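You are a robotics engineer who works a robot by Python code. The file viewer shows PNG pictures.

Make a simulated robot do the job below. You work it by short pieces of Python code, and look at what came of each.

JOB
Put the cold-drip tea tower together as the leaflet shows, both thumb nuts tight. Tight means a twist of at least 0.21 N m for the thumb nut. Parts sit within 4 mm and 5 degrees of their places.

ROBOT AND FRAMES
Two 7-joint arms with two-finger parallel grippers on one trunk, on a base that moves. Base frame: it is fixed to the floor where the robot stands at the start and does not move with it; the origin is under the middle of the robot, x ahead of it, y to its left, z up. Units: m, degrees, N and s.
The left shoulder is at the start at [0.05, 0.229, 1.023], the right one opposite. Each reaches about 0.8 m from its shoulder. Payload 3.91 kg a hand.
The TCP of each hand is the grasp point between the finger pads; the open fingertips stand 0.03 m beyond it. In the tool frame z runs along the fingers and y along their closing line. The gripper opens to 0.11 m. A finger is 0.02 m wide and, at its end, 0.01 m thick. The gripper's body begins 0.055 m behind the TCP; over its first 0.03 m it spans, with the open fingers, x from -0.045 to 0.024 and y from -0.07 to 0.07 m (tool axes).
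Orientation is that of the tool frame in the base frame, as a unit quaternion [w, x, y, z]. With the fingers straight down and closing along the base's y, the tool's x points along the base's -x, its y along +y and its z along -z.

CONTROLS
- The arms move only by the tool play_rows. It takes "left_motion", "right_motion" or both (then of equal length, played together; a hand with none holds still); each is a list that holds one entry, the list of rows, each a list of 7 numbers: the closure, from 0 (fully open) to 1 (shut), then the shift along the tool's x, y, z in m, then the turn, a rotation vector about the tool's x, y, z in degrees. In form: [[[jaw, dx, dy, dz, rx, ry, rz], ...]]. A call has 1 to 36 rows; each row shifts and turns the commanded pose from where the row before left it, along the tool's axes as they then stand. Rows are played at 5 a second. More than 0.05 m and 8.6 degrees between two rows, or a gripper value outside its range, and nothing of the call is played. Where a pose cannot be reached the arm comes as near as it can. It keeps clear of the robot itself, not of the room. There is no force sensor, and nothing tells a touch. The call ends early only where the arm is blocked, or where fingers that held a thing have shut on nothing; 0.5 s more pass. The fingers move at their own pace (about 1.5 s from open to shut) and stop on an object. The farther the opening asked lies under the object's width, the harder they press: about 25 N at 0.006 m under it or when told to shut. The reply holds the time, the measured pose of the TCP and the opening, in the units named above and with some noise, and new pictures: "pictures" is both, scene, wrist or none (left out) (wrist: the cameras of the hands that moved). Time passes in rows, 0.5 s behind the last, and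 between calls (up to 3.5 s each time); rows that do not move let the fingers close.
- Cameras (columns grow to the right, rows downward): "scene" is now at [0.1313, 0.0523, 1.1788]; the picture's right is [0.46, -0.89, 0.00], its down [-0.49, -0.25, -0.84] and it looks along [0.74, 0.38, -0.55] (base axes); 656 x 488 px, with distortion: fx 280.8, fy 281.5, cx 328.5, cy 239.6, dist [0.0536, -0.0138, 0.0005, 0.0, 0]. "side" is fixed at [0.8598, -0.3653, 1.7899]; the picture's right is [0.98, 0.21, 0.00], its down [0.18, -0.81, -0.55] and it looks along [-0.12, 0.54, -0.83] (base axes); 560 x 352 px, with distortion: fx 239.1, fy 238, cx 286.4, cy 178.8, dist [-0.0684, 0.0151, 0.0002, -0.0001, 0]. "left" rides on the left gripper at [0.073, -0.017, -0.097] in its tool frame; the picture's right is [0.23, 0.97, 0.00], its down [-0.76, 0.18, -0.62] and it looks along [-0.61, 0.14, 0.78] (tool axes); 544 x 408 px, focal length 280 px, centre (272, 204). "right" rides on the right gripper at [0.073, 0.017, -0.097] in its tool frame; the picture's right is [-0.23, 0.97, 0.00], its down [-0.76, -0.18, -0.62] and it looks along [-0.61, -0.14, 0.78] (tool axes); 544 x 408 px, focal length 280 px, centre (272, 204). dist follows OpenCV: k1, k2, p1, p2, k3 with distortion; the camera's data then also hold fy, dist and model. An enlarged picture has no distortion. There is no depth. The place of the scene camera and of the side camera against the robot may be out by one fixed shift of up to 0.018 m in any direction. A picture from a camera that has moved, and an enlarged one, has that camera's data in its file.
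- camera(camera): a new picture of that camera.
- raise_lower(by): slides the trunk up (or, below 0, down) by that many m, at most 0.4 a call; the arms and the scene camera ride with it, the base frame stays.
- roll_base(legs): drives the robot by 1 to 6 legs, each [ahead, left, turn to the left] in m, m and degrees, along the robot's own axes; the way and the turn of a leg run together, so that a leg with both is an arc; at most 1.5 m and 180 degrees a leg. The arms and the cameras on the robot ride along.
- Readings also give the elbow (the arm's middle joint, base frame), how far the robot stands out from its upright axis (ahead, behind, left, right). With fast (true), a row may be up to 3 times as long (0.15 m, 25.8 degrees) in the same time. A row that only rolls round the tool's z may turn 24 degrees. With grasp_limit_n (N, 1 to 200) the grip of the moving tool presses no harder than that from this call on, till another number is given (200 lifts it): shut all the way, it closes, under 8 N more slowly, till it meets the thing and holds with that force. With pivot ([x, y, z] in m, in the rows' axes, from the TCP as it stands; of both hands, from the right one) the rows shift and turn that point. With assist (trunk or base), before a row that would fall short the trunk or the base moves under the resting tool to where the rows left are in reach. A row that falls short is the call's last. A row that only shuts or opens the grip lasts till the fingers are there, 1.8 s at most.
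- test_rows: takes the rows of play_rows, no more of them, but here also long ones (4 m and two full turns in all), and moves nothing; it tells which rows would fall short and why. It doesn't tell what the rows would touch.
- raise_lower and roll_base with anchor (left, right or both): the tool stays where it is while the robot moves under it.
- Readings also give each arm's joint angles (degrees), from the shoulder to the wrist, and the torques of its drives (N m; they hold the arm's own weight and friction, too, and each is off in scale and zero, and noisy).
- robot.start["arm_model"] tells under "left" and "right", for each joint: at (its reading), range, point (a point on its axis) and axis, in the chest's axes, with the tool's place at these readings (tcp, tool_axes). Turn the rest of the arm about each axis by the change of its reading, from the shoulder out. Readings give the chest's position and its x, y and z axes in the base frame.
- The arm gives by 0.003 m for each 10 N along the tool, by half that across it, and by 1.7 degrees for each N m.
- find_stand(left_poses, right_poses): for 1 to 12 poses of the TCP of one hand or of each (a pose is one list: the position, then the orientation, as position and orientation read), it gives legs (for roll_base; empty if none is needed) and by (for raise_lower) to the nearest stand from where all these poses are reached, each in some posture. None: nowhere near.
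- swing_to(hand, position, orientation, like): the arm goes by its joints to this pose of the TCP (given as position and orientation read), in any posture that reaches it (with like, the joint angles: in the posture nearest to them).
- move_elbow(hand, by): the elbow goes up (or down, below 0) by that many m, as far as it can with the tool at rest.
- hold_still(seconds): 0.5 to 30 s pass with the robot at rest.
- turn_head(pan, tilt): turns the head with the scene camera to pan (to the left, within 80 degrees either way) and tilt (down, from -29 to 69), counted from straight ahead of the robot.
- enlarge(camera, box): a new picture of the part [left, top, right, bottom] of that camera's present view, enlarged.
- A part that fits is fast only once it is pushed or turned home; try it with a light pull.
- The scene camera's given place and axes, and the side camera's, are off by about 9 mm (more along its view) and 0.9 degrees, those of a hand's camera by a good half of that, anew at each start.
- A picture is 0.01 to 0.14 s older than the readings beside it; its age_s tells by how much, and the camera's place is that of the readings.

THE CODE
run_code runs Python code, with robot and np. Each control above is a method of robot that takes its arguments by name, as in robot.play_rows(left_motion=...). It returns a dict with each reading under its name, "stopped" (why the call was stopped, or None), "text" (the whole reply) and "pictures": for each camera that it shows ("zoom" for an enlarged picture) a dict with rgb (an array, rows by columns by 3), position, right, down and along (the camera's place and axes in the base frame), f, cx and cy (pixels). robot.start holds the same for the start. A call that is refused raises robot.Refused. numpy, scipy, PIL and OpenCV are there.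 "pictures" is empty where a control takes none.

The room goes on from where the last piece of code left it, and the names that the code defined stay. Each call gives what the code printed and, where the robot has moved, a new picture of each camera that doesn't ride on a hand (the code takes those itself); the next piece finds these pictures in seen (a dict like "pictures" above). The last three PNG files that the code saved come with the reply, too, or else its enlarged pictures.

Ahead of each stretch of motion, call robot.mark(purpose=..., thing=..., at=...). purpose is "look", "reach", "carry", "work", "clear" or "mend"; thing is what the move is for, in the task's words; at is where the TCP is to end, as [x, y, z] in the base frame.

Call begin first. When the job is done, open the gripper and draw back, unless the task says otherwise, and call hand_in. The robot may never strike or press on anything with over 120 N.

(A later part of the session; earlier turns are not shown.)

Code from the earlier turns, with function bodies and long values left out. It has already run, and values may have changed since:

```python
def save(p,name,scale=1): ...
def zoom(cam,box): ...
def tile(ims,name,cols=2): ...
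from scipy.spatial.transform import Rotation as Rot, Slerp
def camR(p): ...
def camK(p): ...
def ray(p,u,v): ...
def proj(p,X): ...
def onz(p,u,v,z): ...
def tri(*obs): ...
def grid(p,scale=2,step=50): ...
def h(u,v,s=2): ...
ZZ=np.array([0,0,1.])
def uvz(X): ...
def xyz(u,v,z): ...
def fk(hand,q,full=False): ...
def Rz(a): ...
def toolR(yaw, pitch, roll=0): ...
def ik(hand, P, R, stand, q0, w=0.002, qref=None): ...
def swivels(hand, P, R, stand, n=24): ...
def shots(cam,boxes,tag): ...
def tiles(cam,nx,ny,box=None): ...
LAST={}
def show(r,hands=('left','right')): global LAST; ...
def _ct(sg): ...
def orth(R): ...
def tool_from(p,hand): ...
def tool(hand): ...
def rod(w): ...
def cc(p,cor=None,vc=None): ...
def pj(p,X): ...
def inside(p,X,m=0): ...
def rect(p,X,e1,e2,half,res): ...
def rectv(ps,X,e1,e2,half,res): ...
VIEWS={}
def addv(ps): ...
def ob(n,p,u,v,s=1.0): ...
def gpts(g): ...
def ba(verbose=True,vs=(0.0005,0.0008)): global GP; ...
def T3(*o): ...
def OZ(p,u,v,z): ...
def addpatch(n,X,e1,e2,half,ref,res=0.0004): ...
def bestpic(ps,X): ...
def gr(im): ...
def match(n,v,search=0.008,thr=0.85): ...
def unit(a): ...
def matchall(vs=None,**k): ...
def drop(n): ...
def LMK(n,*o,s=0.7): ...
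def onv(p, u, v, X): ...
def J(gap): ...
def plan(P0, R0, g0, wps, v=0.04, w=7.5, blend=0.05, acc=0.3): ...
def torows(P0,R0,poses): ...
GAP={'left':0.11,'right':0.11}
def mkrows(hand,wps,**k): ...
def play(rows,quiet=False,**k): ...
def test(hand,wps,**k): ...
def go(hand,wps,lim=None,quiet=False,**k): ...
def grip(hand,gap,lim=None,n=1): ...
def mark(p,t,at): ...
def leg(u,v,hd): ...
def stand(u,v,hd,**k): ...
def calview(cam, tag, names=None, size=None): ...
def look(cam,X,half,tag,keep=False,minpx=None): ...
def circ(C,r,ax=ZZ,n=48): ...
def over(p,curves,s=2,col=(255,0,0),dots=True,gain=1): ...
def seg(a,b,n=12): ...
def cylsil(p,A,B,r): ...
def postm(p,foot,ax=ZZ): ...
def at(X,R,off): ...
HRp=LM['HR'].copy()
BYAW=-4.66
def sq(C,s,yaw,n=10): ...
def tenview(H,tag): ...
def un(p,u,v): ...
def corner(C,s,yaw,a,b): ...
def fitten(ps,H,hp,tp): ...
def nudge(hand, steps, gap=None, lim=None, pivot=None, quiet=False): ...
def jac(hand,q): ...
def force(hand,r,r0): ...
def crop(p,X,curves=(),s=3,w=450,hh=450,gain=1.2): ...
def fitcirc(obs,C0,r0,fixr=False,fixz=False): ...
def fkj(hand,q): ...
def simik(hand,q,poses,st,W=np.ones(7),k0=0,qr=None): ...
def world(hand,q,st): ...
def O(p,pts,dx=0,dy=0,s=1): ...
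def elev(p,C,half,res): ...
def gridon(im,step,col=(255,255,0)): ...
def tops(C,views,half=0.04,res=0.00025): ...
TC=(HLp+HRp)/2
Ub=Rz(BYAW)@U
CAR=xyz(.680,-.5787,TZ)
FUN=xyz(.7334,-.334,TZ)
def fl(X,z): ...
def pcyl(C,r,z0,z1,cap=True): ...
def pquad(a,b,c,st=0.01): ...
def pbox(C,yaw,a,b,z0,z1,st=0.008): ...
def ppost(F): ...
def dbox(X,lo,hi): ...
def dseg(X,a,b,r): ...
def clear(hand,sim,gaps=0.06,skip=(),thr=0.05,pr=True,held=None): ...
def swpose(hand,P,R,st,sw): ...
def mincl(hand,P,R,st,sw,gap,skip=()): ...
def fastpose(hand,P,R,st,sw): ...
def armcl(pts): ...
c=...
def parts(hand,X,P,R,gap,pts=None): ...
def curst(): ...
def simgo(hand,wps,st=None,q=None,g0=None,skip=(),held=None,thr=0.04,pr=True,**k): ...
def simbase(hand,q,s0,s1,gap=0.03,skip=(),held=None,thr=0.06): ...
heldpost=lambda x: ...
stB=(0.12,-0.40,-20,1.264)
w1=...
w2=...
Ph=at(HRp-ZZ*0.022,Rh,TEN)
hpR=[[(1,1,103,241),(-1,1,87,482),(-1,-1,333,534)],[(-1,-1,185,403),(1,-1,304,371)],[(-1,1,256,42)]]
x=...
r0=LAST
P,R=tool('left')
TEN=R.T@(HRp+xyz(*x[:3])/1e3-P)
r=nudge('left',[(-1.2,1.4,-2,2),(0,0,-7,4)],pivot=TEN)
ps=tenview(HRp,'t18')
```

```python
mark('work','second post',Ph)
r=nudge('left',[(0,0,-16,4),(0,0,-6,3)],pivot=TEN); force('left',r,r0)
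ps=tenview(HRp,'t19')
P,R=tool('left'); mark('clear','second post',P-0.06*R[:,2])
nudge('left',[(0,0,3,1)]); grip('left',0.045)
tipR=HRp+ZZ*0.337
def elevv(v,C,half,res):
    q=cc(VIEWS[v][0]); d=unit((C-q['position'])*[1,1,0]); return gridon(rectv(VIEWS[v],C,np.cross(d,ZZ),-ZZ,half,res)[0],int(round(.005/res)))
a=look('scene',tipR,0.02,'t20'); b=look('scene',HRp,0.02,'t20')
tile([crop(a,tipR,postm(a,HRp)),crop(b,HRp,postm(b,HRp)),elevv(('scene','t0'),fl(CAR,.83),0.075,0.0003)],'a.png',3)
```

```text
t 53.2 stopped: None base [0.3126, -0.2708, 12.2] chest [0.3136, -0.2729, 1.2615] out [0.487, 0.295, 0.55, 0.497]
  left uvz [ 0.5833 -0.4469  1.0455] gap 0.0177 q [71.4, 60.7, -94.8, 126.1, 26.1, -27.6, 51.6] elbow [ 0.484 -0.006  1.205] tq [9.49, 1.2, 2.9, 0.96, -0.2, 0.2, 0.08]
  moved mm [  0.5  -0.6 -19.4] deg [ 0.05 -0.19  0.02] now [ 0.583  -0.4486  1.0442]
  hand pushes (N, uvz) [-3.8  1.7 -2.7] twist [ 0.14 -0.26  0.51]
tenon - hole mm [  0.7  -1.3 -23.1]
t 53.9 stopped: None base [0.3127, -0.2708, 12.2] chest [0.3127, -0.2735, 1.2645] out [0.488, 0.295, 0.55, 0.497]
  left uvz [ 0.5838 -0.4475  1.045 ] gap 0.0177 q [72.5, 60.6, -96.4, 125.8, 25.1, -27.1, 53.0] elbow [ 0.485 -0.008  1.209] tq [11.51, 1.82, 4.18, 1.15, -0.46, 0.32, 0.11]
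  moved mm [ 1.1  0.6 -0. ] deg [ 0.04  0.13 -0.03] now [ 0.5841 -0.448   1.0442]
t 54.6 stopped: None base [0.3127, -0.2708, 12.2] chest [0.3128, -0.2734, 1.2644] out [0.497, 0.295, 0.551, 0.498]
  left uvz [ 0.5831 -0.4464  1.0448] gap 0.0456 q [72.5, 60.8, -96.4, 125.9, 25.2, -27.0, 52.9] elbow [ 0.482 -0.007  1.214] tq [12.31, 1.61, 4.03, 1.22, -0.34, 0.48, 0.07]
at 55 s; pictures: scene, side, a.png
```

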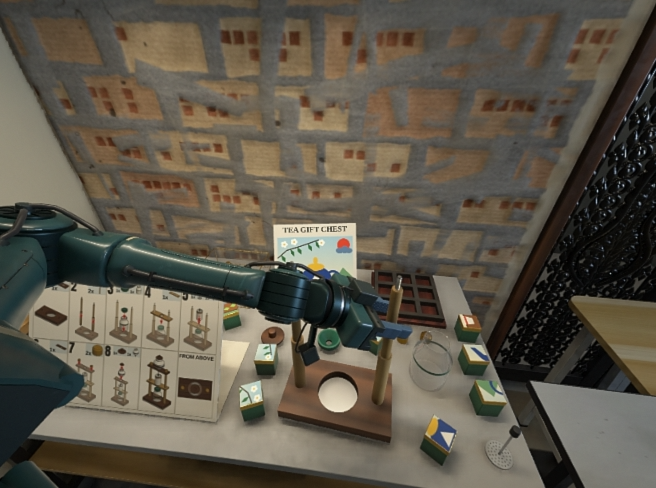

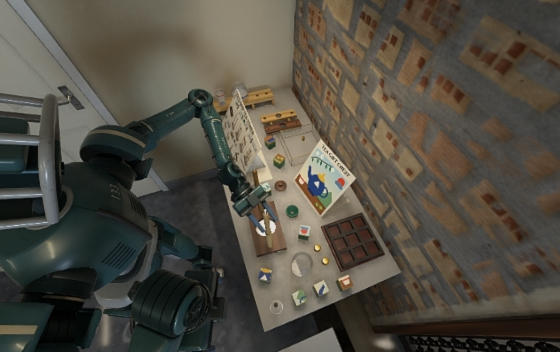

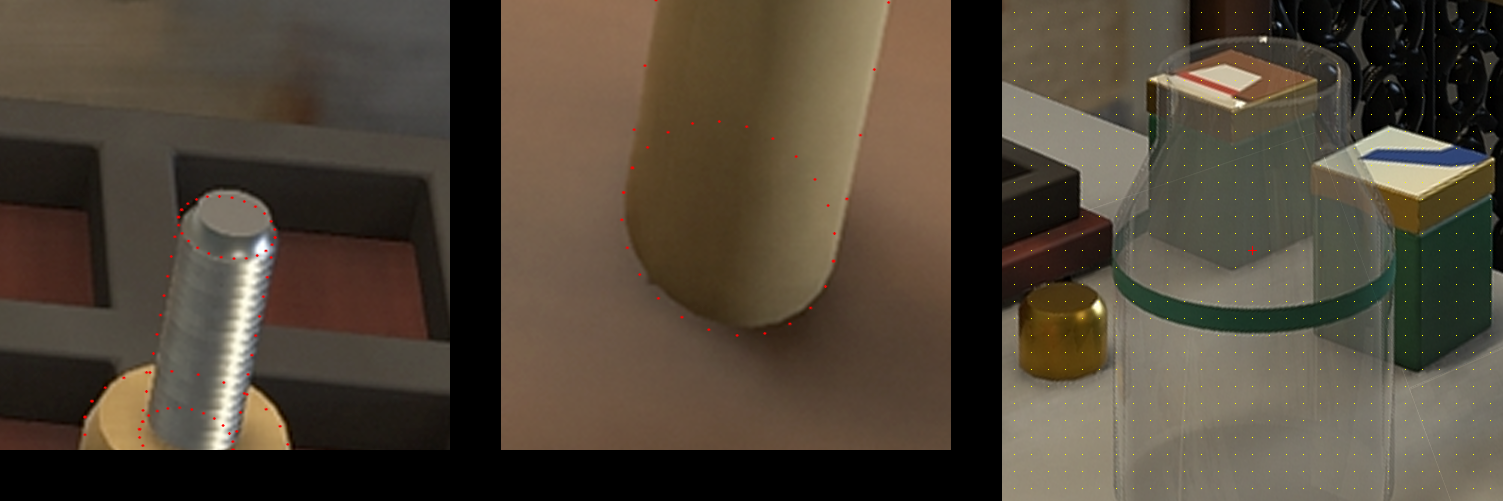

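```python
P,R=tool('left')
for pit,yw in ((60,-90),(65,-100),(65,-115),(70,-100)):
    print('funnel',pit,yw)
    Rf=toolR(yw,pit); Gf=fl(FUN,.7765)-0.021*Rf[:,2]; Rf2=toolR(0,pit); Pf2=fl(TC,.90)-0.021*Rf2[:,2]
    w3=[(P-0.045*R[:,2]+0.02*ZZ,R,0.045),(xyz(.56,-.395,1.20),toolR(-68,48),0.06),(xyz(.735,-.33,1.19),Rf,0.08),(Gf+0.05*ZZ,Rf,0.08),(Gf,Rf,0.08)]
    o3=simgo('left',w3,skip=('funnel','table'))
    w4=[(fl(Gf,1.18),toolR(-80,pit),0.06),(xyz(.57,-.37,1.18),toolR(-10,pit),0.06),(Pf2+0.08*ZZ,Rf2,0.06),(Pf2,Rf2,0.06)]
    o4=simgo('left',w4,None,o3[-1][0],0.06,skip=('funnel','table'))
for pit,y1,y2 in((50,0,0),(50,10,15),(55,-10,0),(45,0,10)):
    print('carafe',pit,y1,y2)
    Rc1=toolR(y1,pit); Gc=fl(CAR,.877)-0.022*Rc1[:,2]; Rc2=toolR(y2,pit); CO=Rc1.T@(CAR-Gc); upC=Rc1.T@ZZ
    heldc=lambda x:dseg(x,CO+0.035*upC,CO+0.07*upC,0.043)
    w5=[(xyz(.58,-.63,1.08),toolR(y1-5,pit+10),0.09),(Gc-0.06*Rc1[:,2],Rc1,0.085),(Gc,Rc1,0.08)]
    o5=simgo('right',w5,skip=('carafe',))
    w6=[(Gc+0.09*ZZ,Rc1,.057)]+[(at(X,R_,CO),R_,.057) for X,R_ in((xyz(.505,-.56,.85),Rc1),(xyz(.495,-.38,.84),Rc2),(fl(TC,.825),Rc2),(fl(TC,.768),Rc2))]
    o6=simgo('right',w6,None,o5[-1][0],.057,skip=('carafe','base','table'),held=heldc)
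```

```text
funnel 60 -90
  q end [ 59.  36. -95.  46. 124. -46. -83.] elbow [ 0.511 -0.117  1.128] margins [60. 59. 45.  9. 40. 40. 89.] min|q6| 27.0 err 0.0
  clearance mm [(13, 'finger', 'postR', 3), (15, 'finger', 'base', 62), (17, 'body', 'postL', 4), (24, 'fore', 'leaflet', 59), (32, 'cam', 'tin1', 62), (34, 'cam', 'lid', 62), (37, 'wrist', 'postL', 0), (38, 'body', 'base', 62), (38, 'body', 'postR', 0)]
  q end [  86.   37. -124.  118.   38.  -72.  119.] elbow [ 0.543 -0.119  1.237] margins [52. 59. 23. 12. 40. 33. 53.] min|q6| 45.0 err 0.0
  clearance mm [(20, 'body', 'postR', 70), (24, 'fore', 'leaflet', 2), (25, 'finger', 'base', 0), (28, 'body', 'postL', 70), (28, 'finger', 'postL', 69), (28, 'finger', 'postR', 70), (33, 'cam', 'tin1', 0), (35, 'cam', 'lid', 0)]
funnel 65 -100
  q end [ 61.  32. -97.  40. 121. -53. -89.] elbow [ 0.518 -0.141  1.13 ] margins [60. 55. 45.  9. 43. 33. 83.] min|q6| 27.0 err 0.0
  clearance mm [(13, 'finger', 'postR', 3), (16, 'finger', 'base', 61), (17, 'body', 'postL', 4), (37, 'wrist', 'postL', 0), (38, 'body', 'postR', 0)]
  q end [  89.   38. -124.  116.   46.  -68.  115.] elbow [ 0.544 -0.117  1.248] margins [50. 55. 23. 15. 43. 34. 57.] min|q6| 51.0 err 0.0
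  clearance mm [(18, 'body', 'postR', 71), (23, 'body', 'postL', 71), (26, 'finger', 'base', 0), (28, 'finger', 'postL', 72), (28, 'finger', 'postR', 73), (40, 'fore', 'leaflet', 2)]
funnel 65 -115
  q end [  61.   22.  -95.   21.  123.  -65. -110.] elbow [ 0.519 -0.192  1.12 ] margins [61. 45. 45.  9. 41. 26. 62.] min|q6| 27.0 err 0.0
  clearance mm [(13, 'finger', 'postR', 3), (17, 'body', 'postL', 4), (18, 'finger', 'base', 61), (26, 'fore', 'postL', 62), (37, 'wrist', 'postL', 0), (38, 'body', 'postR', 0)]
  q end [  89.   38. -124.  116.   46.  -68.  115.] elbow [ 0.544 -0.117  1.248] margins [50. 46. 23. 15. 41. 34. 57.] min|q6| 59.0 err 0.0
  clearance mm [(18, 'body', 'postR', 71), (23, 'body', 'postL', 71), (27, 'finger', 'base', 0), (28, 'finger', 'postL', 72), (28, 'finger', 'postR', 73), (28, 'fore', 'postL', 0)]
funnel 70 -100
  q end [  63.   31. -100.   43.  115.  -52.  -81.] elbow [ 0.522 -0.144  1.137] margins [60. 54. 44.  9. 49. 31. 91.] min|q6| 27.0 err 0.0
  clearance mm [(13, 'finger', 'postR', 3), (16, 'finger', 'base', 61), (17, 'body', 'postL', 4), (37, 'wrist', 'postL', 0), (38, 'body', 'postR', 0)]
  q end [  90.   38. -124.  114.   53.  -64.  110.] elbow [ 0.543 -0.115  1.255] margins [50. 55. 23. 19. 49. 34. 62.] min|q6| 51.0 err 0.0
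  clearance mm [(18, 'body', 'postR', 72), (20, 'body', 'postL', 67), (26, 'finger', 'base', 0), (28, 'finger', 'postL', 71), (28, 'finger', 'postR', 72), (33, 'fore', 'postL', 72)]
carafe 50 0 0
  q end [  66.   13.  -97.   75. -148.   49. -114.] elbow [ 0.336 -0.773  1.137] margins [64. 36. 50. 31. 15.  0. 56.] min|q6| 49.0 err 0.0
  clearance mm []
  q end [  60.  -10. -101.   78. -159.   72.  -96.] elbow [ 0.359 -0.648  1.109] margins [96. 13. 46. 21.  5. 23. 57.] min|q6| 50.0 err 0.0
  clearance mm [(23, 'held', 'tin3', 21), (28, 'body', 'postR', 48), (29, 'finger', 'postR', 43), (29, 'held', 'postR', 41), (30, 'finger', 'postL', 46), (30, 'held', 'postL', 44), (38, 'body', 'postL', 48), (38, 'held', 'tin5', 0)]
carafe 50 10 15
  q end [  64.   16.  -93.   75. -143.   43. -130.] elbow [ 0.324 -0.785  1.13 ] margins [64. 39. 54. 31. 20.  0. 42.] min|q6| 43.0 err 0.0
  clearance mm []
  q end [  58.   -4.  -97.   83. -158.   63. -112.] elbow [ 0.35 -0.68  1.1 ] margins [99. 19. 50. 20.  6. 33. 42.] min|q6| 43.0 err 0.0
  clearance mm [(13, 'body', 'postR', 48), (23, 'held', 'tin3', 22), (25, 'finger', 'postR', 45), (29, 'held', 'postR', 41), (30, 'held', 'postL', 44), (33, 'finger', 'postL', 47), (38, 'held', 'tin5', 0)]
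carafe 55 -10 0
  q end [  69.    9.  -99.   71. -142.   56. -107.] elbow [ 0.353 -0.751  1.15 ] margins [64. 32. 48. 33. 22.  0. 62.] min|q6| 56.0 err 0.0
  clearance mm [(39, 'body', 'postR', 38)]
  q end [  65.  -12. -104.   76. -148.   70.  -96.] elbow [ 0.373 -0.644  1.135] margins [93. 11. 43. 24. 16. 25. 64.] min|q6| 57.0 err 0.0
  clearance mm [(23, 'held', 'tin3', 22), (24, 'body', 'postR', 46), (29, 'finger', 'postR', 42), (29, 'held', 'postR', 41), (30, 'finger', 'postL', 46), (30, 'held', 'postL', 44), (33, 'body', 'postL', 46), (38, 'held', 'tin5', 0)]
carafe 45 0 10
  q end [  64.   15.  -98.   77. -158.   48. -107.] elbow [ 0.329 -0.777  1.129] margins [64. 38. 49. 29.  6.  0. 58.] min|q6| 48.0 err 0.0
  clearance mm []
  q end [  61.   -5. -104.   83. -164.   64.  -98.] elbow [ 0.357 -0.674  1.11 ] margins [98. 18. 43. 19.  0. 30. 62.] min|q6| 48.0 err 0.0016
  clearance mm [(21, 'body', 'postR', 44), (23, 'held', 'tin3', 22), (27, 'finger', 'postR', 44), (29, 'held', 'postR', 41), (30, 'held', 'postL', 44), (33, 'finger', 'postL', 45), (38, 'held', 'tin5', 0)]
at 55 s; pictures: none, as the robot has not moved
```

```python
def go2(W,**k):
    for hd,w in W.items():
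        if not test(hd,w,**k): raise Exception('not in reach')
    r=play({hd:mkrows(hd,w,**k) for hd,w in W.items()})
    for hd,w in W.items():
        P,R=tool(hd); print('  ',hd,'at',uvz(P),'err mm',(uvz(P-w[-1][0])*1e3).round(1),'deg',uvz(Rot.from_matrix(R@w[-1][1].T).as_rotvec(degrees=True)).round(2))
    if r['stopped']: raise Exception('stopped')
    return r
Rf=toolR(-100,65); Gf=fl(FUN,.777)-0.021*Rf[:,2]
w3=[(P-0.02*R[:,2]+0.05*ZZ,R,0.05),(xyz(.57,-.405,1.21),toolR(-68,45),0.06),(xyz(.74,-.33,1.19),Rf,0.08),(Gf+0.05*ZZ,Rf,0.08),(Gf,Rf,0.078,0.015)]
Rc1=toolR(-3,55); Gc=fl(CAR,.8775)-0.022*Rc1[:,2]; Rc2=toolR(-3,55)
w5=[(xyz(.58,-.63,1.08),toolR(-8,65),0.09),(Gc-0.06*Rc1[:,2],Rc1,0.085),(Gc,Rc1,0.08,0.015)]
simgo('left',w3,skip=('funnel',)); simgo('right',w5,skip=('carafe',))
mark('reach','carafe (right hand) and funnel (left hand)',Gc)
go2({'left':w3,'right':w5})
def carm(p,C): return [circ(C,.0418),circ(C+ZZ*.067,.042),circ(C+ZZ*.124,.0287)]
def funm(p,C): return [circ(C+ZZ*.023,.03),circ(C+ZZ*.010,.03),circ(C,.023)]
a=look('right',fl(CAR,.85),0.07,'t21'); b=look('left',fl(FUN,.775),0.05,'t21')
save(over(a,carm(a,CAR)),'a.png'); save(over(b,funm(b,FUN)),'b.png')
```

```text
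q end [ 61.  32. -97.  40. 121. -53. -89.] elbow [ 0.519 -0.141  1.131] margins [60. 55. 46. 11. 43. 33. 83.] min|q6| 27.0 err 0.0
  clearance mm [(8, 'finger', 'table', 62), (14, 'finger', 'postR', 0), (17, 'finger', 'base', 61), (27, 'body', 'postL', 5), (37, 'body', 'postR', 0), (37, 'wrist', 'postL', 0)]
  q end [  68.   11.  -97.   72. -141.   53. -116.] elbow [ 0.346 -0.762  1.145] margins [64. 34. 50. 33. 23.  0. 56.] min|q6| 53.0 err 0.0
  clearance mm []
24 rows: every row is in reach
18 rows: every row is in reach
t 59.9 stopped: None base [0.3127, -0.2708, 12.2] chest [0.3127, -0.2735, 1.2645] out [0.612, 0.295, 0.437, 0.335]
  left uvz [ 0.7333 -0.3258  0.7967] gap 0.08 q [61.0, 32.3, -95.9, 41.1, 119.6, -52.7, -88.0] elbow [ 0.519 -0.139  1.13 ] tq [17.2, 2.08, 2.53, -0.99, 0.18, 0.04, 0.07]
  right uvz [ 0.6654 -0.5784  0.8947] gap 0.0796 q [71.9, 10.5, -104.0, 72.5, -137.8, 50.2, -111.2] elbow [ 0.351 -0.763  1.16 ] tq [11.95, -1.18, 5.39, 1.86, -0.49, -0.14, -0.01]
   left at [ 0.7351 -0.3265  0.7963] err mm [ 0.1 -1.2  0.3] deg [-0.09 -0.1  -0.3 ]
   right at [ 0.6657 -0.5779  0.8938] err mm [-1.7  0.1 -1.7] deg [ 0.08 -0.04 -0.1 ]
at 60 s; pictures: scene, side, a.png, b.png
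```

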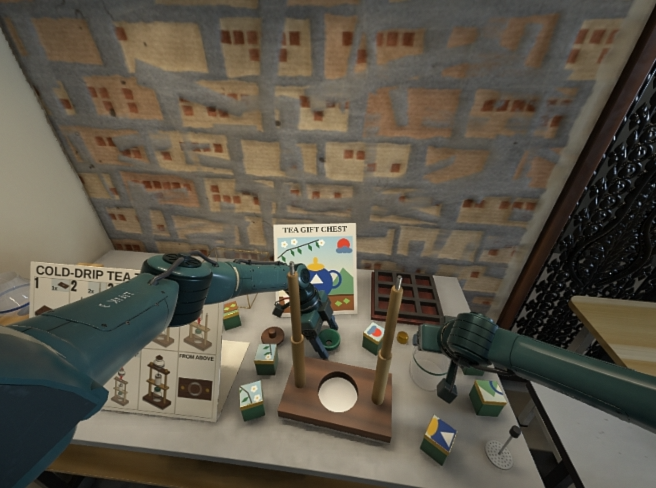

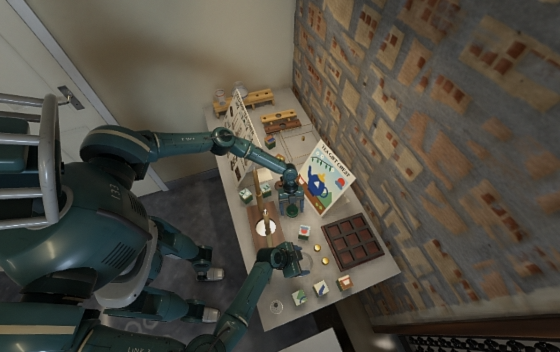

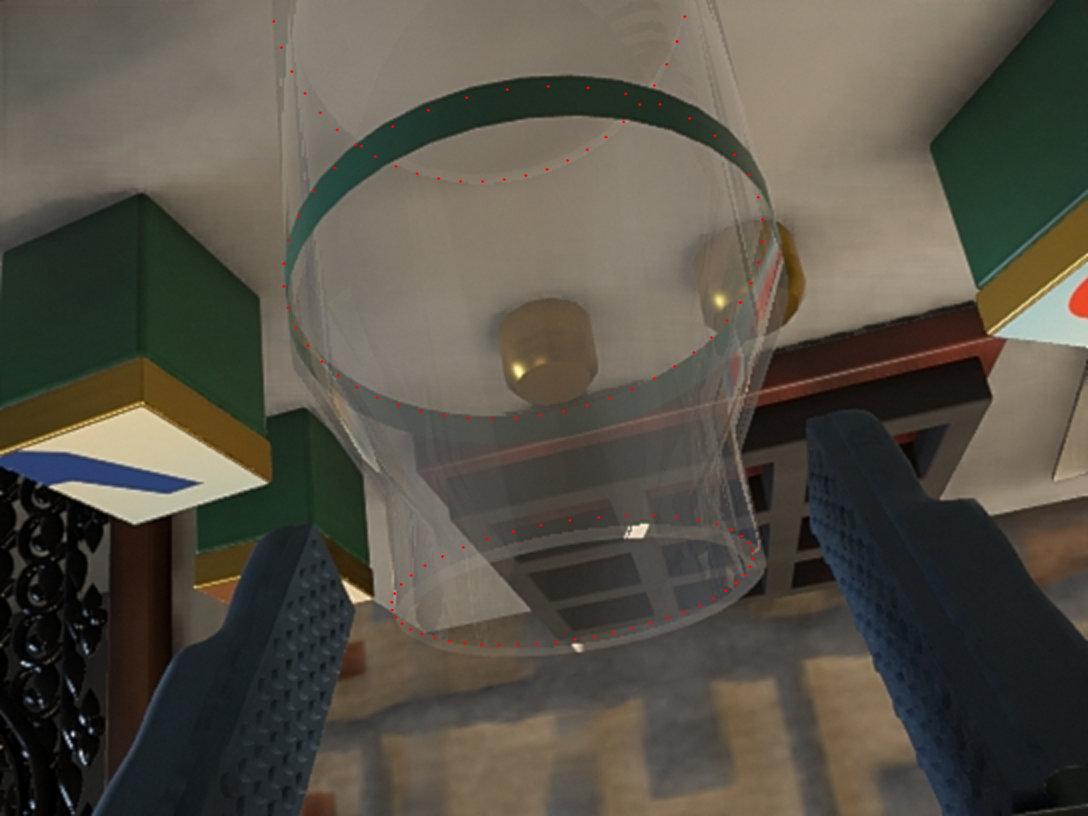

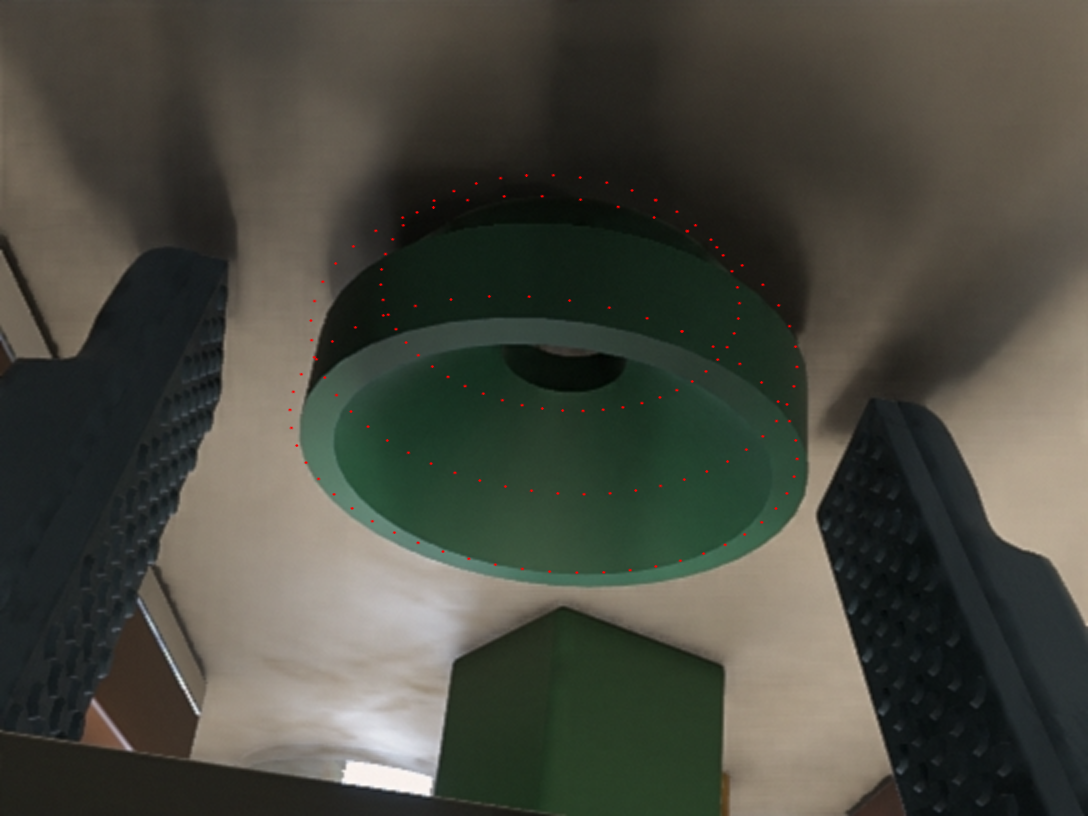

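```python
play({'left':[[J(0.05),0,0,0,0,0,0]]*2,'right':[[J(0.047),0,0,0,0,0,0]]*2},grasp_limit_n=15)
Pr,Rr=tool('right'); Pl,Rl=tool('left'); print(uvz(Pr),uvz(Pl))
CO=Rr.T@(CAR-Pr); CO[1]=0; upC=Rr.T@ZZ
FO=Rl.T@(FUN+0.001*ZZ-Pl); FO[1]=0
heldc=lambda x:dseg(x,CO+0.035*upC,CO+0.07*upC,0.043)
w6=[(Pr+0.095*ZZ,Rr,.047,0.025)]+[(at(X,Rr,CO),Rr,.047) for X in(xyz(.505,-.56,.85),xyz(.495,-.375,.84),fl(TC,.83))]+[(at(fl(TC,.801),Rr,CO),Rr,.047,0.012)]
w4a=[(fl(Pl,1.18),toolR(-80,65),0.05)]
simgo('right',w6,skip=('carafe','base','table'),held=heldc,blend=0.04); simgo('left',w4a,skip=('funnel','table'))
assert abs(LAST['right_finger_gap']-0.057)<0.004 and abs(LAST['left_finger_gap']-0.059)<0.004
mark('carry','carafe',at(fl(TC,.767),Rr,CO))
go2({'right':w6,'left':w4a},v=0.03,blend=0.04)
P,R=tool('right'); C=P+R@CO; print(uvz(C-TC)*1e3)
a=look('right',fl(TC,.80),0.06,'t22'); b=look('side',fl(TC,.81),0.06,'t22'); c=look('scene',fl(TC,.81),0.06,'t22')
save(over(a,carm(a,C)+[circ(TC,.04375,n=90)],gain=1.3),'a.png'); tile([crop(p,fl(TC,.81),carm(p,C)+[circ(TC,.04375,n=90)],s=s,w=650,hh=650) for p,s in((b,4),(c,2))],'b.png')
```

```text
t 61.4 stopped: None base [0.3127, -0.2708, 12.2] chest [0.3127, -0.2734, 1.2645] out [0.608, 0.295, 0.437, 0.334]
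  left uvz [ 0.7333 -0.326   0.7969] gap 0.0575 q [61.0, 32.3, -95.9, 41.1, 119.6, -52.7, -88.0] elbow [ 0.519 -0.139  1.13 ] tq [16.86, 2.56, 2.93, -1.16, 0.23, 0.04, 0.15]
  right uvz [ 0.6652 -0.5783  0.895 ] gap 0.0574 q [71.9, 10.5, -104.1, 72.6, -137.9, 50.4, -111.2] elbow [ 0.351 -0.763  1.16 ] tq [11.93, -1.24, 5.29, 1.55, -0.41, -0.27, 0.08]
[ 0.6656 -0.5778  0.8941] [ 0.735  -0.3267  0.7965]
  q end [  70.  -12. -103.   79. -144.   75.  -92.] elbow [ 0.382 -0.643  1.158] margins [89. 11. 43. 23. 18. 25. 59.] min|q6| 51.0 err 0.0
  clearance mm [(24, 'held', 'tin3', 23), (28, 'body', 'postR', 46), (29, 'held', 'postR', 43), (30, 'held', 'postL', 46), (31, 'body', 'postL', 48), (35, 'finger', 'postL', 48), (35, 'finger', 'postR', 47), (36, 'held', 'tin5', 0)]
  q end [105.  53. -97.  82. 112. -75. -33.] elbow [ 0.507 -0.04   1.315] margins [65. 56. 46. 40. 45. 40. 84.] min|q6| 52.0 err 0.0
  clearance mm [(29, 'finger', 'base', 0), (39, 'fore', 'leaflet', 2)]
23 rows: every row is in reach
17 rows: every row is in reach
time: 62.7
left_position: [0.7939, 0.1115, 0.8815]
left_orientation: [0.182, 0.517, 0.828, -0.115]
left_finger_gap: 0.0575
left_joint angles: [72.4, 43.4, -101.3, 62.7, 115.3, -51.8, -69.9]
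left_joint torques: [15.74, 1.61, 3.91, -1.28, 0.32, 0.12, 0.12]
left_elbow: [0.4902, 0.2032, 1.1876]
right_position: [0.8653, -0.1421, 0.9729]
right_orientation: [0.291, -0.237, 0.924, 0.075]
right_finger_gap: 0.047
right_joint angles: [79.8, 14.8, -101.0, 83.8, -132.0, 58.2, -111.8]
right_joint torques: [12.41, -0.94, 6.12, 1.46, -0.49, -0.07, 0.05]
right_elbow: [0.7212, -0.483, 1.2061]
left joints allow a turn about the tool's z of: [100.0, -260.0]
right joints allow a turn about the tool's z of: [320.0, -90.0]
trunk travel left (down, up): [-0.483, 0.02]
robot x, y, heading: [0.3126, -0.2709, 12.2]
stands out: [0.607, 0.295, 0.491, 0.353]
chest position: [0.3125, -0.2738, 1.2641]
chest axes: [[0.9765, 0.2154, 0.0003], [-0.2154, 0.9765, 0.0003], [-0.0002, -0.0004, 1.0]]
head pan, tilt: [27.1, 33.3]
stopped in row 5 (right hand): the held thing left the tool; the commanded pose is now the measured one
t 62.7 stopped: stopped in row 5 (right hand): the held thing left the tool; the commanded pose is now the measured one base [0.3126, -0.2709, 12.2] chest [0.3125, -0.2738, 1.2641] out [0.607, 0.295, 0.491, 0.353]
  right uvz [ 0.6585 -0.579   0.9729] gap 0.047 q [79.8, 14.8, -101.0, 83.8, -132.0, 58.2, -111.8] elbow [ 0.356 -0.792  1.206] tq [12.41, -0.94, 6.12, 1.46, -0.49, -0.07, 0.05]
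  left uvz [ 0.7324 -0.3261  0.8815] gap 0.0575 q [72.4, 43.4, -101.3, 62.7, 115.3, -51.8, -69.9] elbow [ 0.523 -0.087  1.188] tq [15.74, 1.61, 3.91, -1.28, 0.32, 0.12, 0.12]
   right at [ 0.6583 -0.5793  0.9721] err mm [  79.1 -209.7   36. ] deg [ 0.22 -0.15 -0.02]
   left at [ 0.7329 -0.3257  0.8797] err mm [  -2.1    1.  -300.3] deg [  0.12   0.1  -16.01]
Traceback (most recent call last):
  File "code46", line 12, in <module>
    go2({'right':w6,'left':w4a},v=0.03,blend=0.04)
    ~~~^^^^^^^^^^^^^^^^^^^^^^^^^^^^^^^^^^^^^^^^^^^
  File "code45", line 8, in go2
    if r['stopped']: raise Exception('stopped')
                     ^^^^^^^^^^^^^^^^^^^^^^^^^^
Exception: stopped
at 63 s; pictures: scene, side
```

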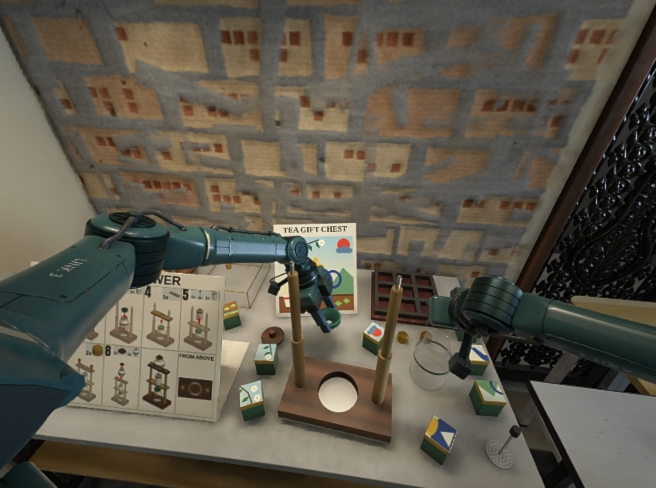

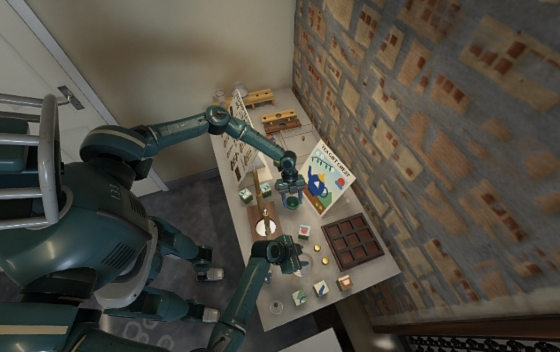

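```python
a=look('right',fl(CAR,.84),0.07,'t22'); b=look('side',fl(CAR,.81),0.06,'t22'); c=look('scene',fl(CAR,.81),0.06,'t22')
P,R=tool('left'); d=look('left',P+R@FO+0.012*ZZ,0.05,'t22')
save(over(a,carm(a,CAR),gain=1.3),'a.png'); tile([crop(p,fl(CAR,.81),carm(p,CAR),s=s,w=650,hh=650) for p,s in((b,4),(c,2))],'b.png'); save(over(d,funm(d,P+R@FO),gain=1.3),'c.png')
```

```text
at 63 s; pictures: a.png, b.png, c.png
```

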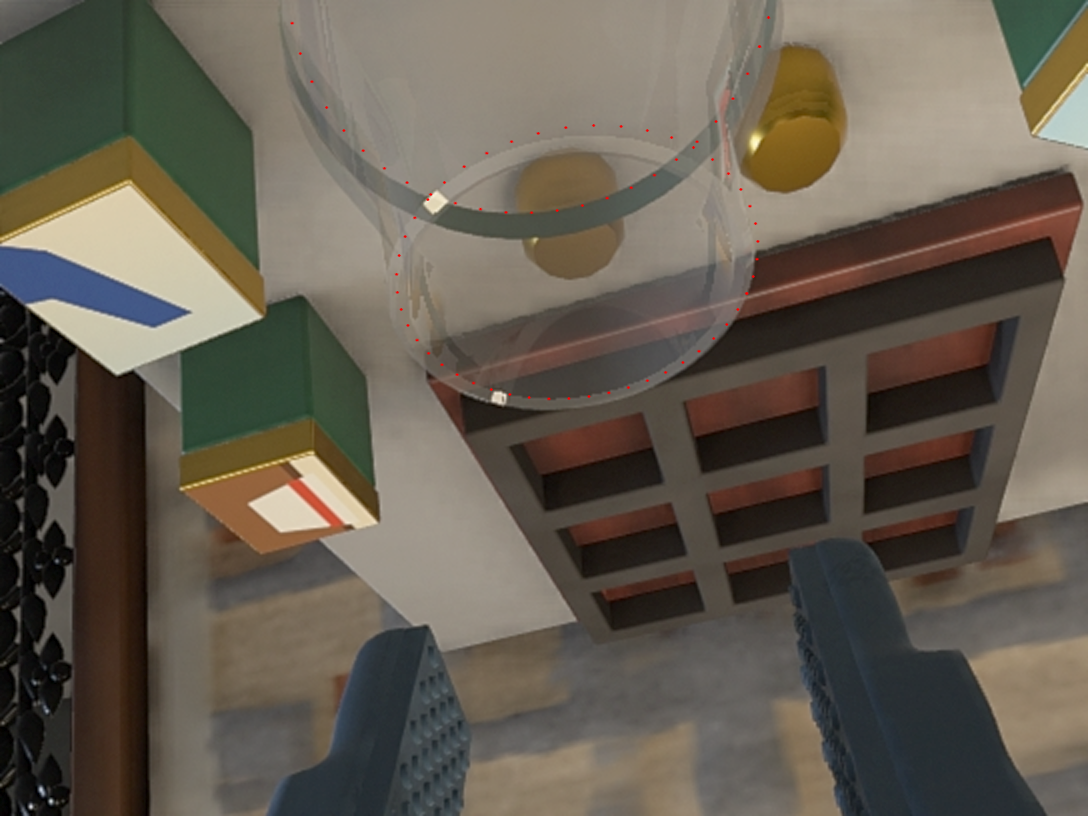

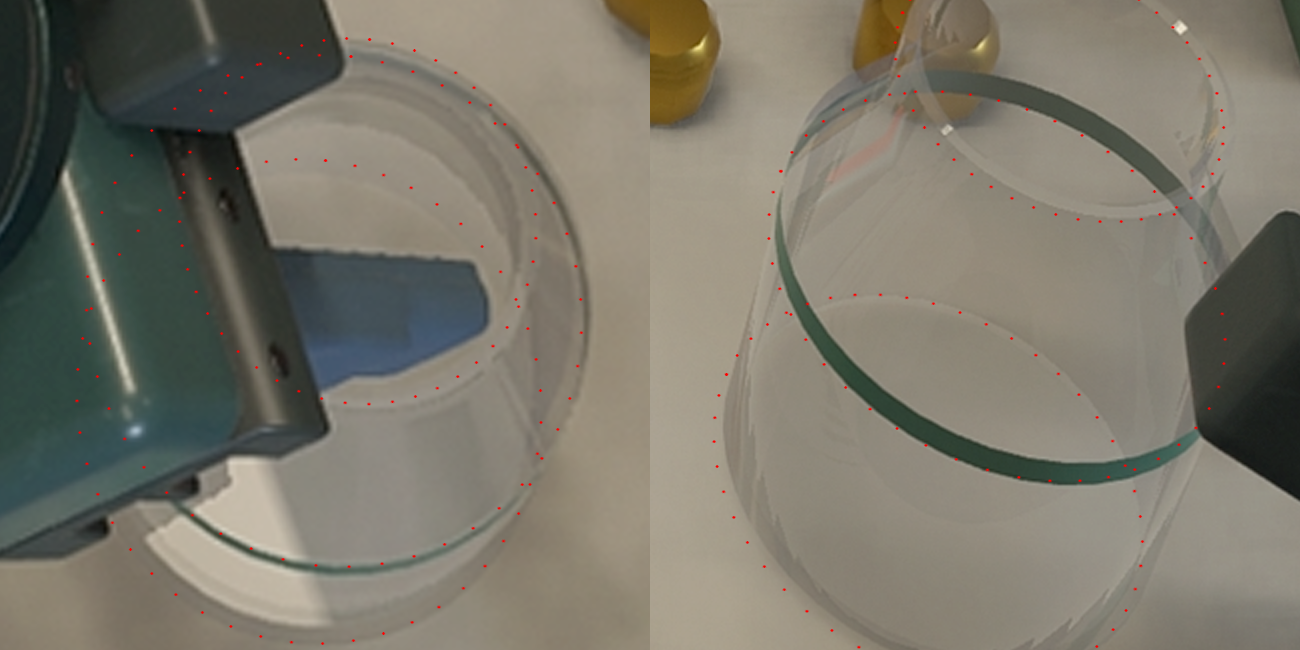

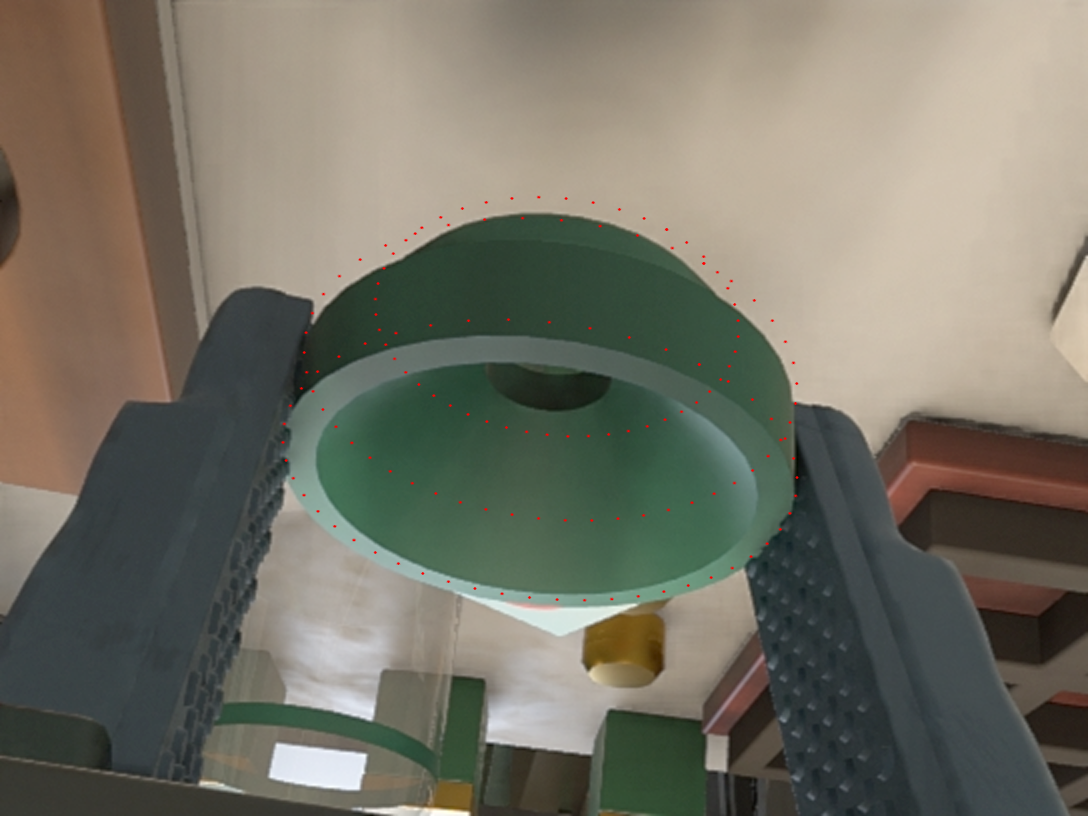

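```python
CAR=CAR+xyz(0.0003,-0.0004,0)
Gc=fl(CAR,.824)-0.021*Rc1[:,2]
GAP['right']=0.108
w=[(Gc,Rc1,0.105)]
simgo('right',w)
mark('mend','carafe',Gc)
go('right',w,v=0.018,lim=200)
r0=LAST
grip('right',0.07,n=2)
Pr,Rr=tool('right'); CO=Rr.T@(CAR-Pr); print(CO); CO[1]=0; upC=Rr.T@ZZ
mark('carry','carafe',at(fl(TC,.767),Rr,CO))
r=nudge('right',[(0,0,2,1),(0,0,18,3)]); force('right',r,r0)
P,R=tool('right'); C=P+R@CO
a=look('right',C+0.06*ZZ,0.07,'t23'); save(over(a,carm(a,C),gain=1.3),'a.png')
```

```text
q end [  66.    6. -106.   62. -140.   44. -112.] elbow [ 0.351 -0.74   1.135] margins [90. 29. 41. 60. 24. 57. 60.] min|q6| 44.0 err 0.0
  clearance mm [(10, 'body', 'carafe', 14), (10, 'finger', 'carafe', 14), (17, 'finger', 'tin5', 14), (22, 'finger', 'tin4', 14)]
11 rows: every row is in reach
t 65.3 stopped: None base [0.3127, -0.2708, 12.2] chest [0.3128, -0.2735, 1.2641] out [0.619, 0.295, 0.491, 0.317]
  right uvz [ 0.668  -0.5787  0.8429] gap 0.1077 q [66.7, 6.7, -106.0, 62.8, -140.6, 44.0, -111.1] elbow [ 0.352 -0.742  1.136] tq [11.69, -1.11, 4.26, 1.74, -0.55, -0.18, 0.07]
  at [ 0.6685 -0.578   0.8423] err mm [0.3 0.4 1.1] deg [-0.05 -0.04 -0.22]
t 66.3 stopped: None base [0.3127, -0.2708, 12.2] chest [0.3128, -0.2734, 1.2641] out [0.615, 0.295, 0.491, 0.317]
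  right uvz [ 0.6681 -0.5789  0.8429] gap 0.0826 q [66.7, 6.7, -106.0, 62.9, -140.6, 44.0, -111.1] elbow [ 0.352 -0.742  1.136] tq [11.99, -1.28, 4.36, 2.1, -0.44, -0.21, 0.02]
[ 0.0383 -0.0003  0.0749]
t 67.4 stopped: None base [0.3127, -0.2708, 12.2] chest [0.3129, -0.2733, 1.2641] out [0.615, 0.295, 0.491, 0.322]
  right uvz [ 0.6693 -0.5769  0.8609] gap 0.0829 q [68.8, 7.9, -105.4, 66.3, -139.3, 46.2, -111.2] elbow [ 0.353 -0.748  1.144] tq [12.71, -1.06, 5.67, 1.66, -0.63, -0.24, 0.0]
  moved mm [ 1.1  0.8 19.2] deg [ 0.17 -0.    0.04] now [ 0.6697 -0.5773  0.8616]
  hand pushes (N, uvz) [ 0.9 -0.4  3.2] twist [0.09 0.4  0.12]
at 67 s; pictures: scene, side, a.png
```

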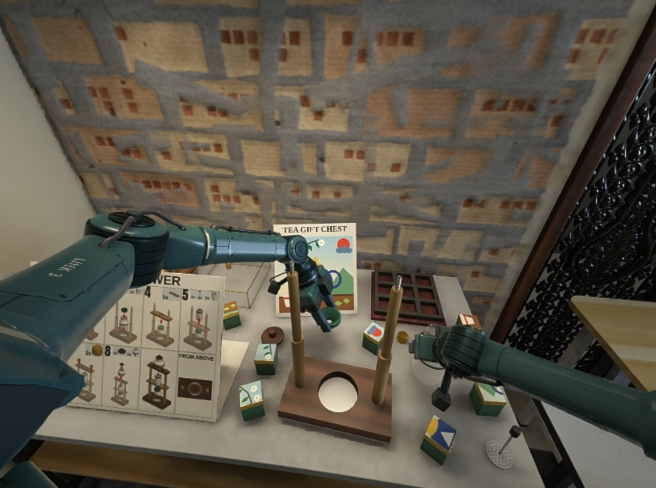

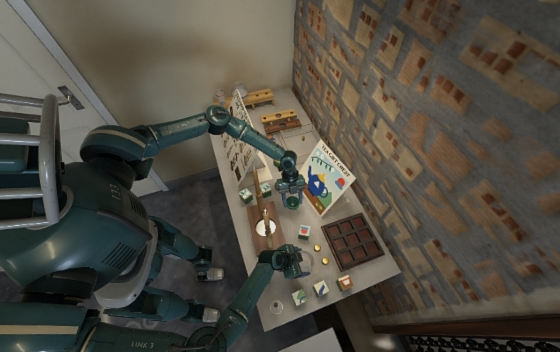

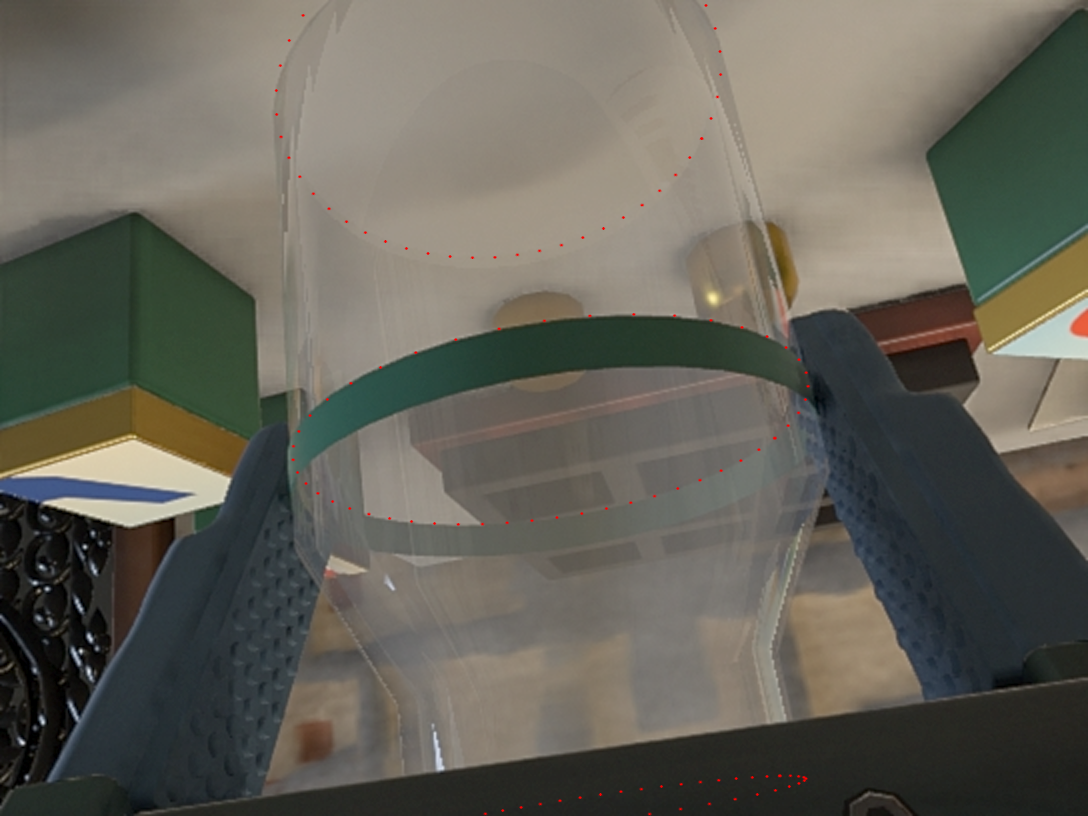

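```python
Rr2=toolR(BYAW,55)
w6=[(at(fl(CAR,.855),Rr,CO),Rr,.07)]+[(at(X,Rr2,CO),Rr2,.07) for X in(xyz(.505,-.56,.85),fl(TC-0.105*Ub,.84),fl(TC,.83))]+[(at(fl(TC,.801),Rr2,CO),Rr2,.07,0.012)]
GAP['left']=0.05
w4a=[(fl(Pl,1.18),toolR(-80,65),0.05)]
simgo('right',[(a_,b_,.083) for a_,b_,*_ in w6],g0=.083,skip=('carafe','base','table'),held=heldc,blend=0.04); simgo('left',w4a,skip=('funnel','table'))
go2({'right':w6,'left':w4a},v=0.03,blend=0.04)
P,R=tool('right'); C=P+R@CO; print(uvz(C-TC)*1e3)
a=look('right',fl(TC,.80),0.06,'t24'); b=look('side',fl(TC,.81),0.06,'t24'); c=look('scene',fl(TC,.81),0.06,'t24')
save(over(a,carm(a,C)+[circ(TC,.04375,n=90)],gain=1.3),'a.png'); tile([crop(p,fl(TC,.81),carm(p,C)+[circ(TC,.04375,n=90)],s=s,w=650,hh=650) for p,s in((b,4),(c,2))],'b.png')
```

```text
q end [  63.  -14. -105.   71. -150.   71.  -92.] elbow [ 0.368 -0.63   1.124] margins [94.  9. 40. 28. 11. 27. 60.] min|q6| 46.0 err 0.0
  clearance mm [(17, 'finger', 'postL', 45), (17, 'finger', 'postR', 44), (24, 'body', 'postL', 47), (24, 'body', 'postR', 47), (24, 'held', 'tin3', 21), (30, 'held', 'postL', 47), (30, 'held', 'postR', 43), (37, 'finger', 'tin5', 0), (38, 'held', 'tin5', 0)]
  q end [106.  53. -99.  82. 113. -75. -33.] elbow [ 0.506 -0.04   1.318] margins [ 64.  67.  45.  61.  49.  40. 102.] min|q6| 52.0 err 0.0
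  clearance mm []
23 rows: every row is in reach
14 rows: every row is in reach
t 72.3 stopped: None base [0.3127, -0.2708, 12.2] chest [0.3129, -0.2733, 1.2644] out [0.603, 0.295, 0.529, 0.295]
  right uvz [ 0.5804 -0.3709  0.8835] gap 0.0829 q [65.5, -14.2, -108.0, 72.3, -147.0, 69.2, -89.3] elbow [ 0.378 -0.63   1.139] tq [9.86, -3.13, 5.51, 3.08, -1.09, 0.07, 0.02]
  left uvz [ 0.7365 -0.3261  1.1808] gap 0.0575 q [106.9, 53.4, -99.1, 81.7, 112.9, -75.0, -33.6] elbow [ 0.507 -0.037  1.317] tq [15.25, -0.37, 4.52, -1.81, 0.15, 0.42, 0.15]
   right at [ 0.5812 -0.3716  0.8829] err mm [-0.9 -1.9 -1.4] deg [-0.07 -0.05  0.26]
   left at [ 0.7354 -0.3255  1.1796] err mm [ 0.4  1.2 -0.4] deg [ 0.08  0.05 -0.13]
[-0.7814 -1.9254  6.8479]
at 72 s; pictures: scene, side, a.png, b.png
```

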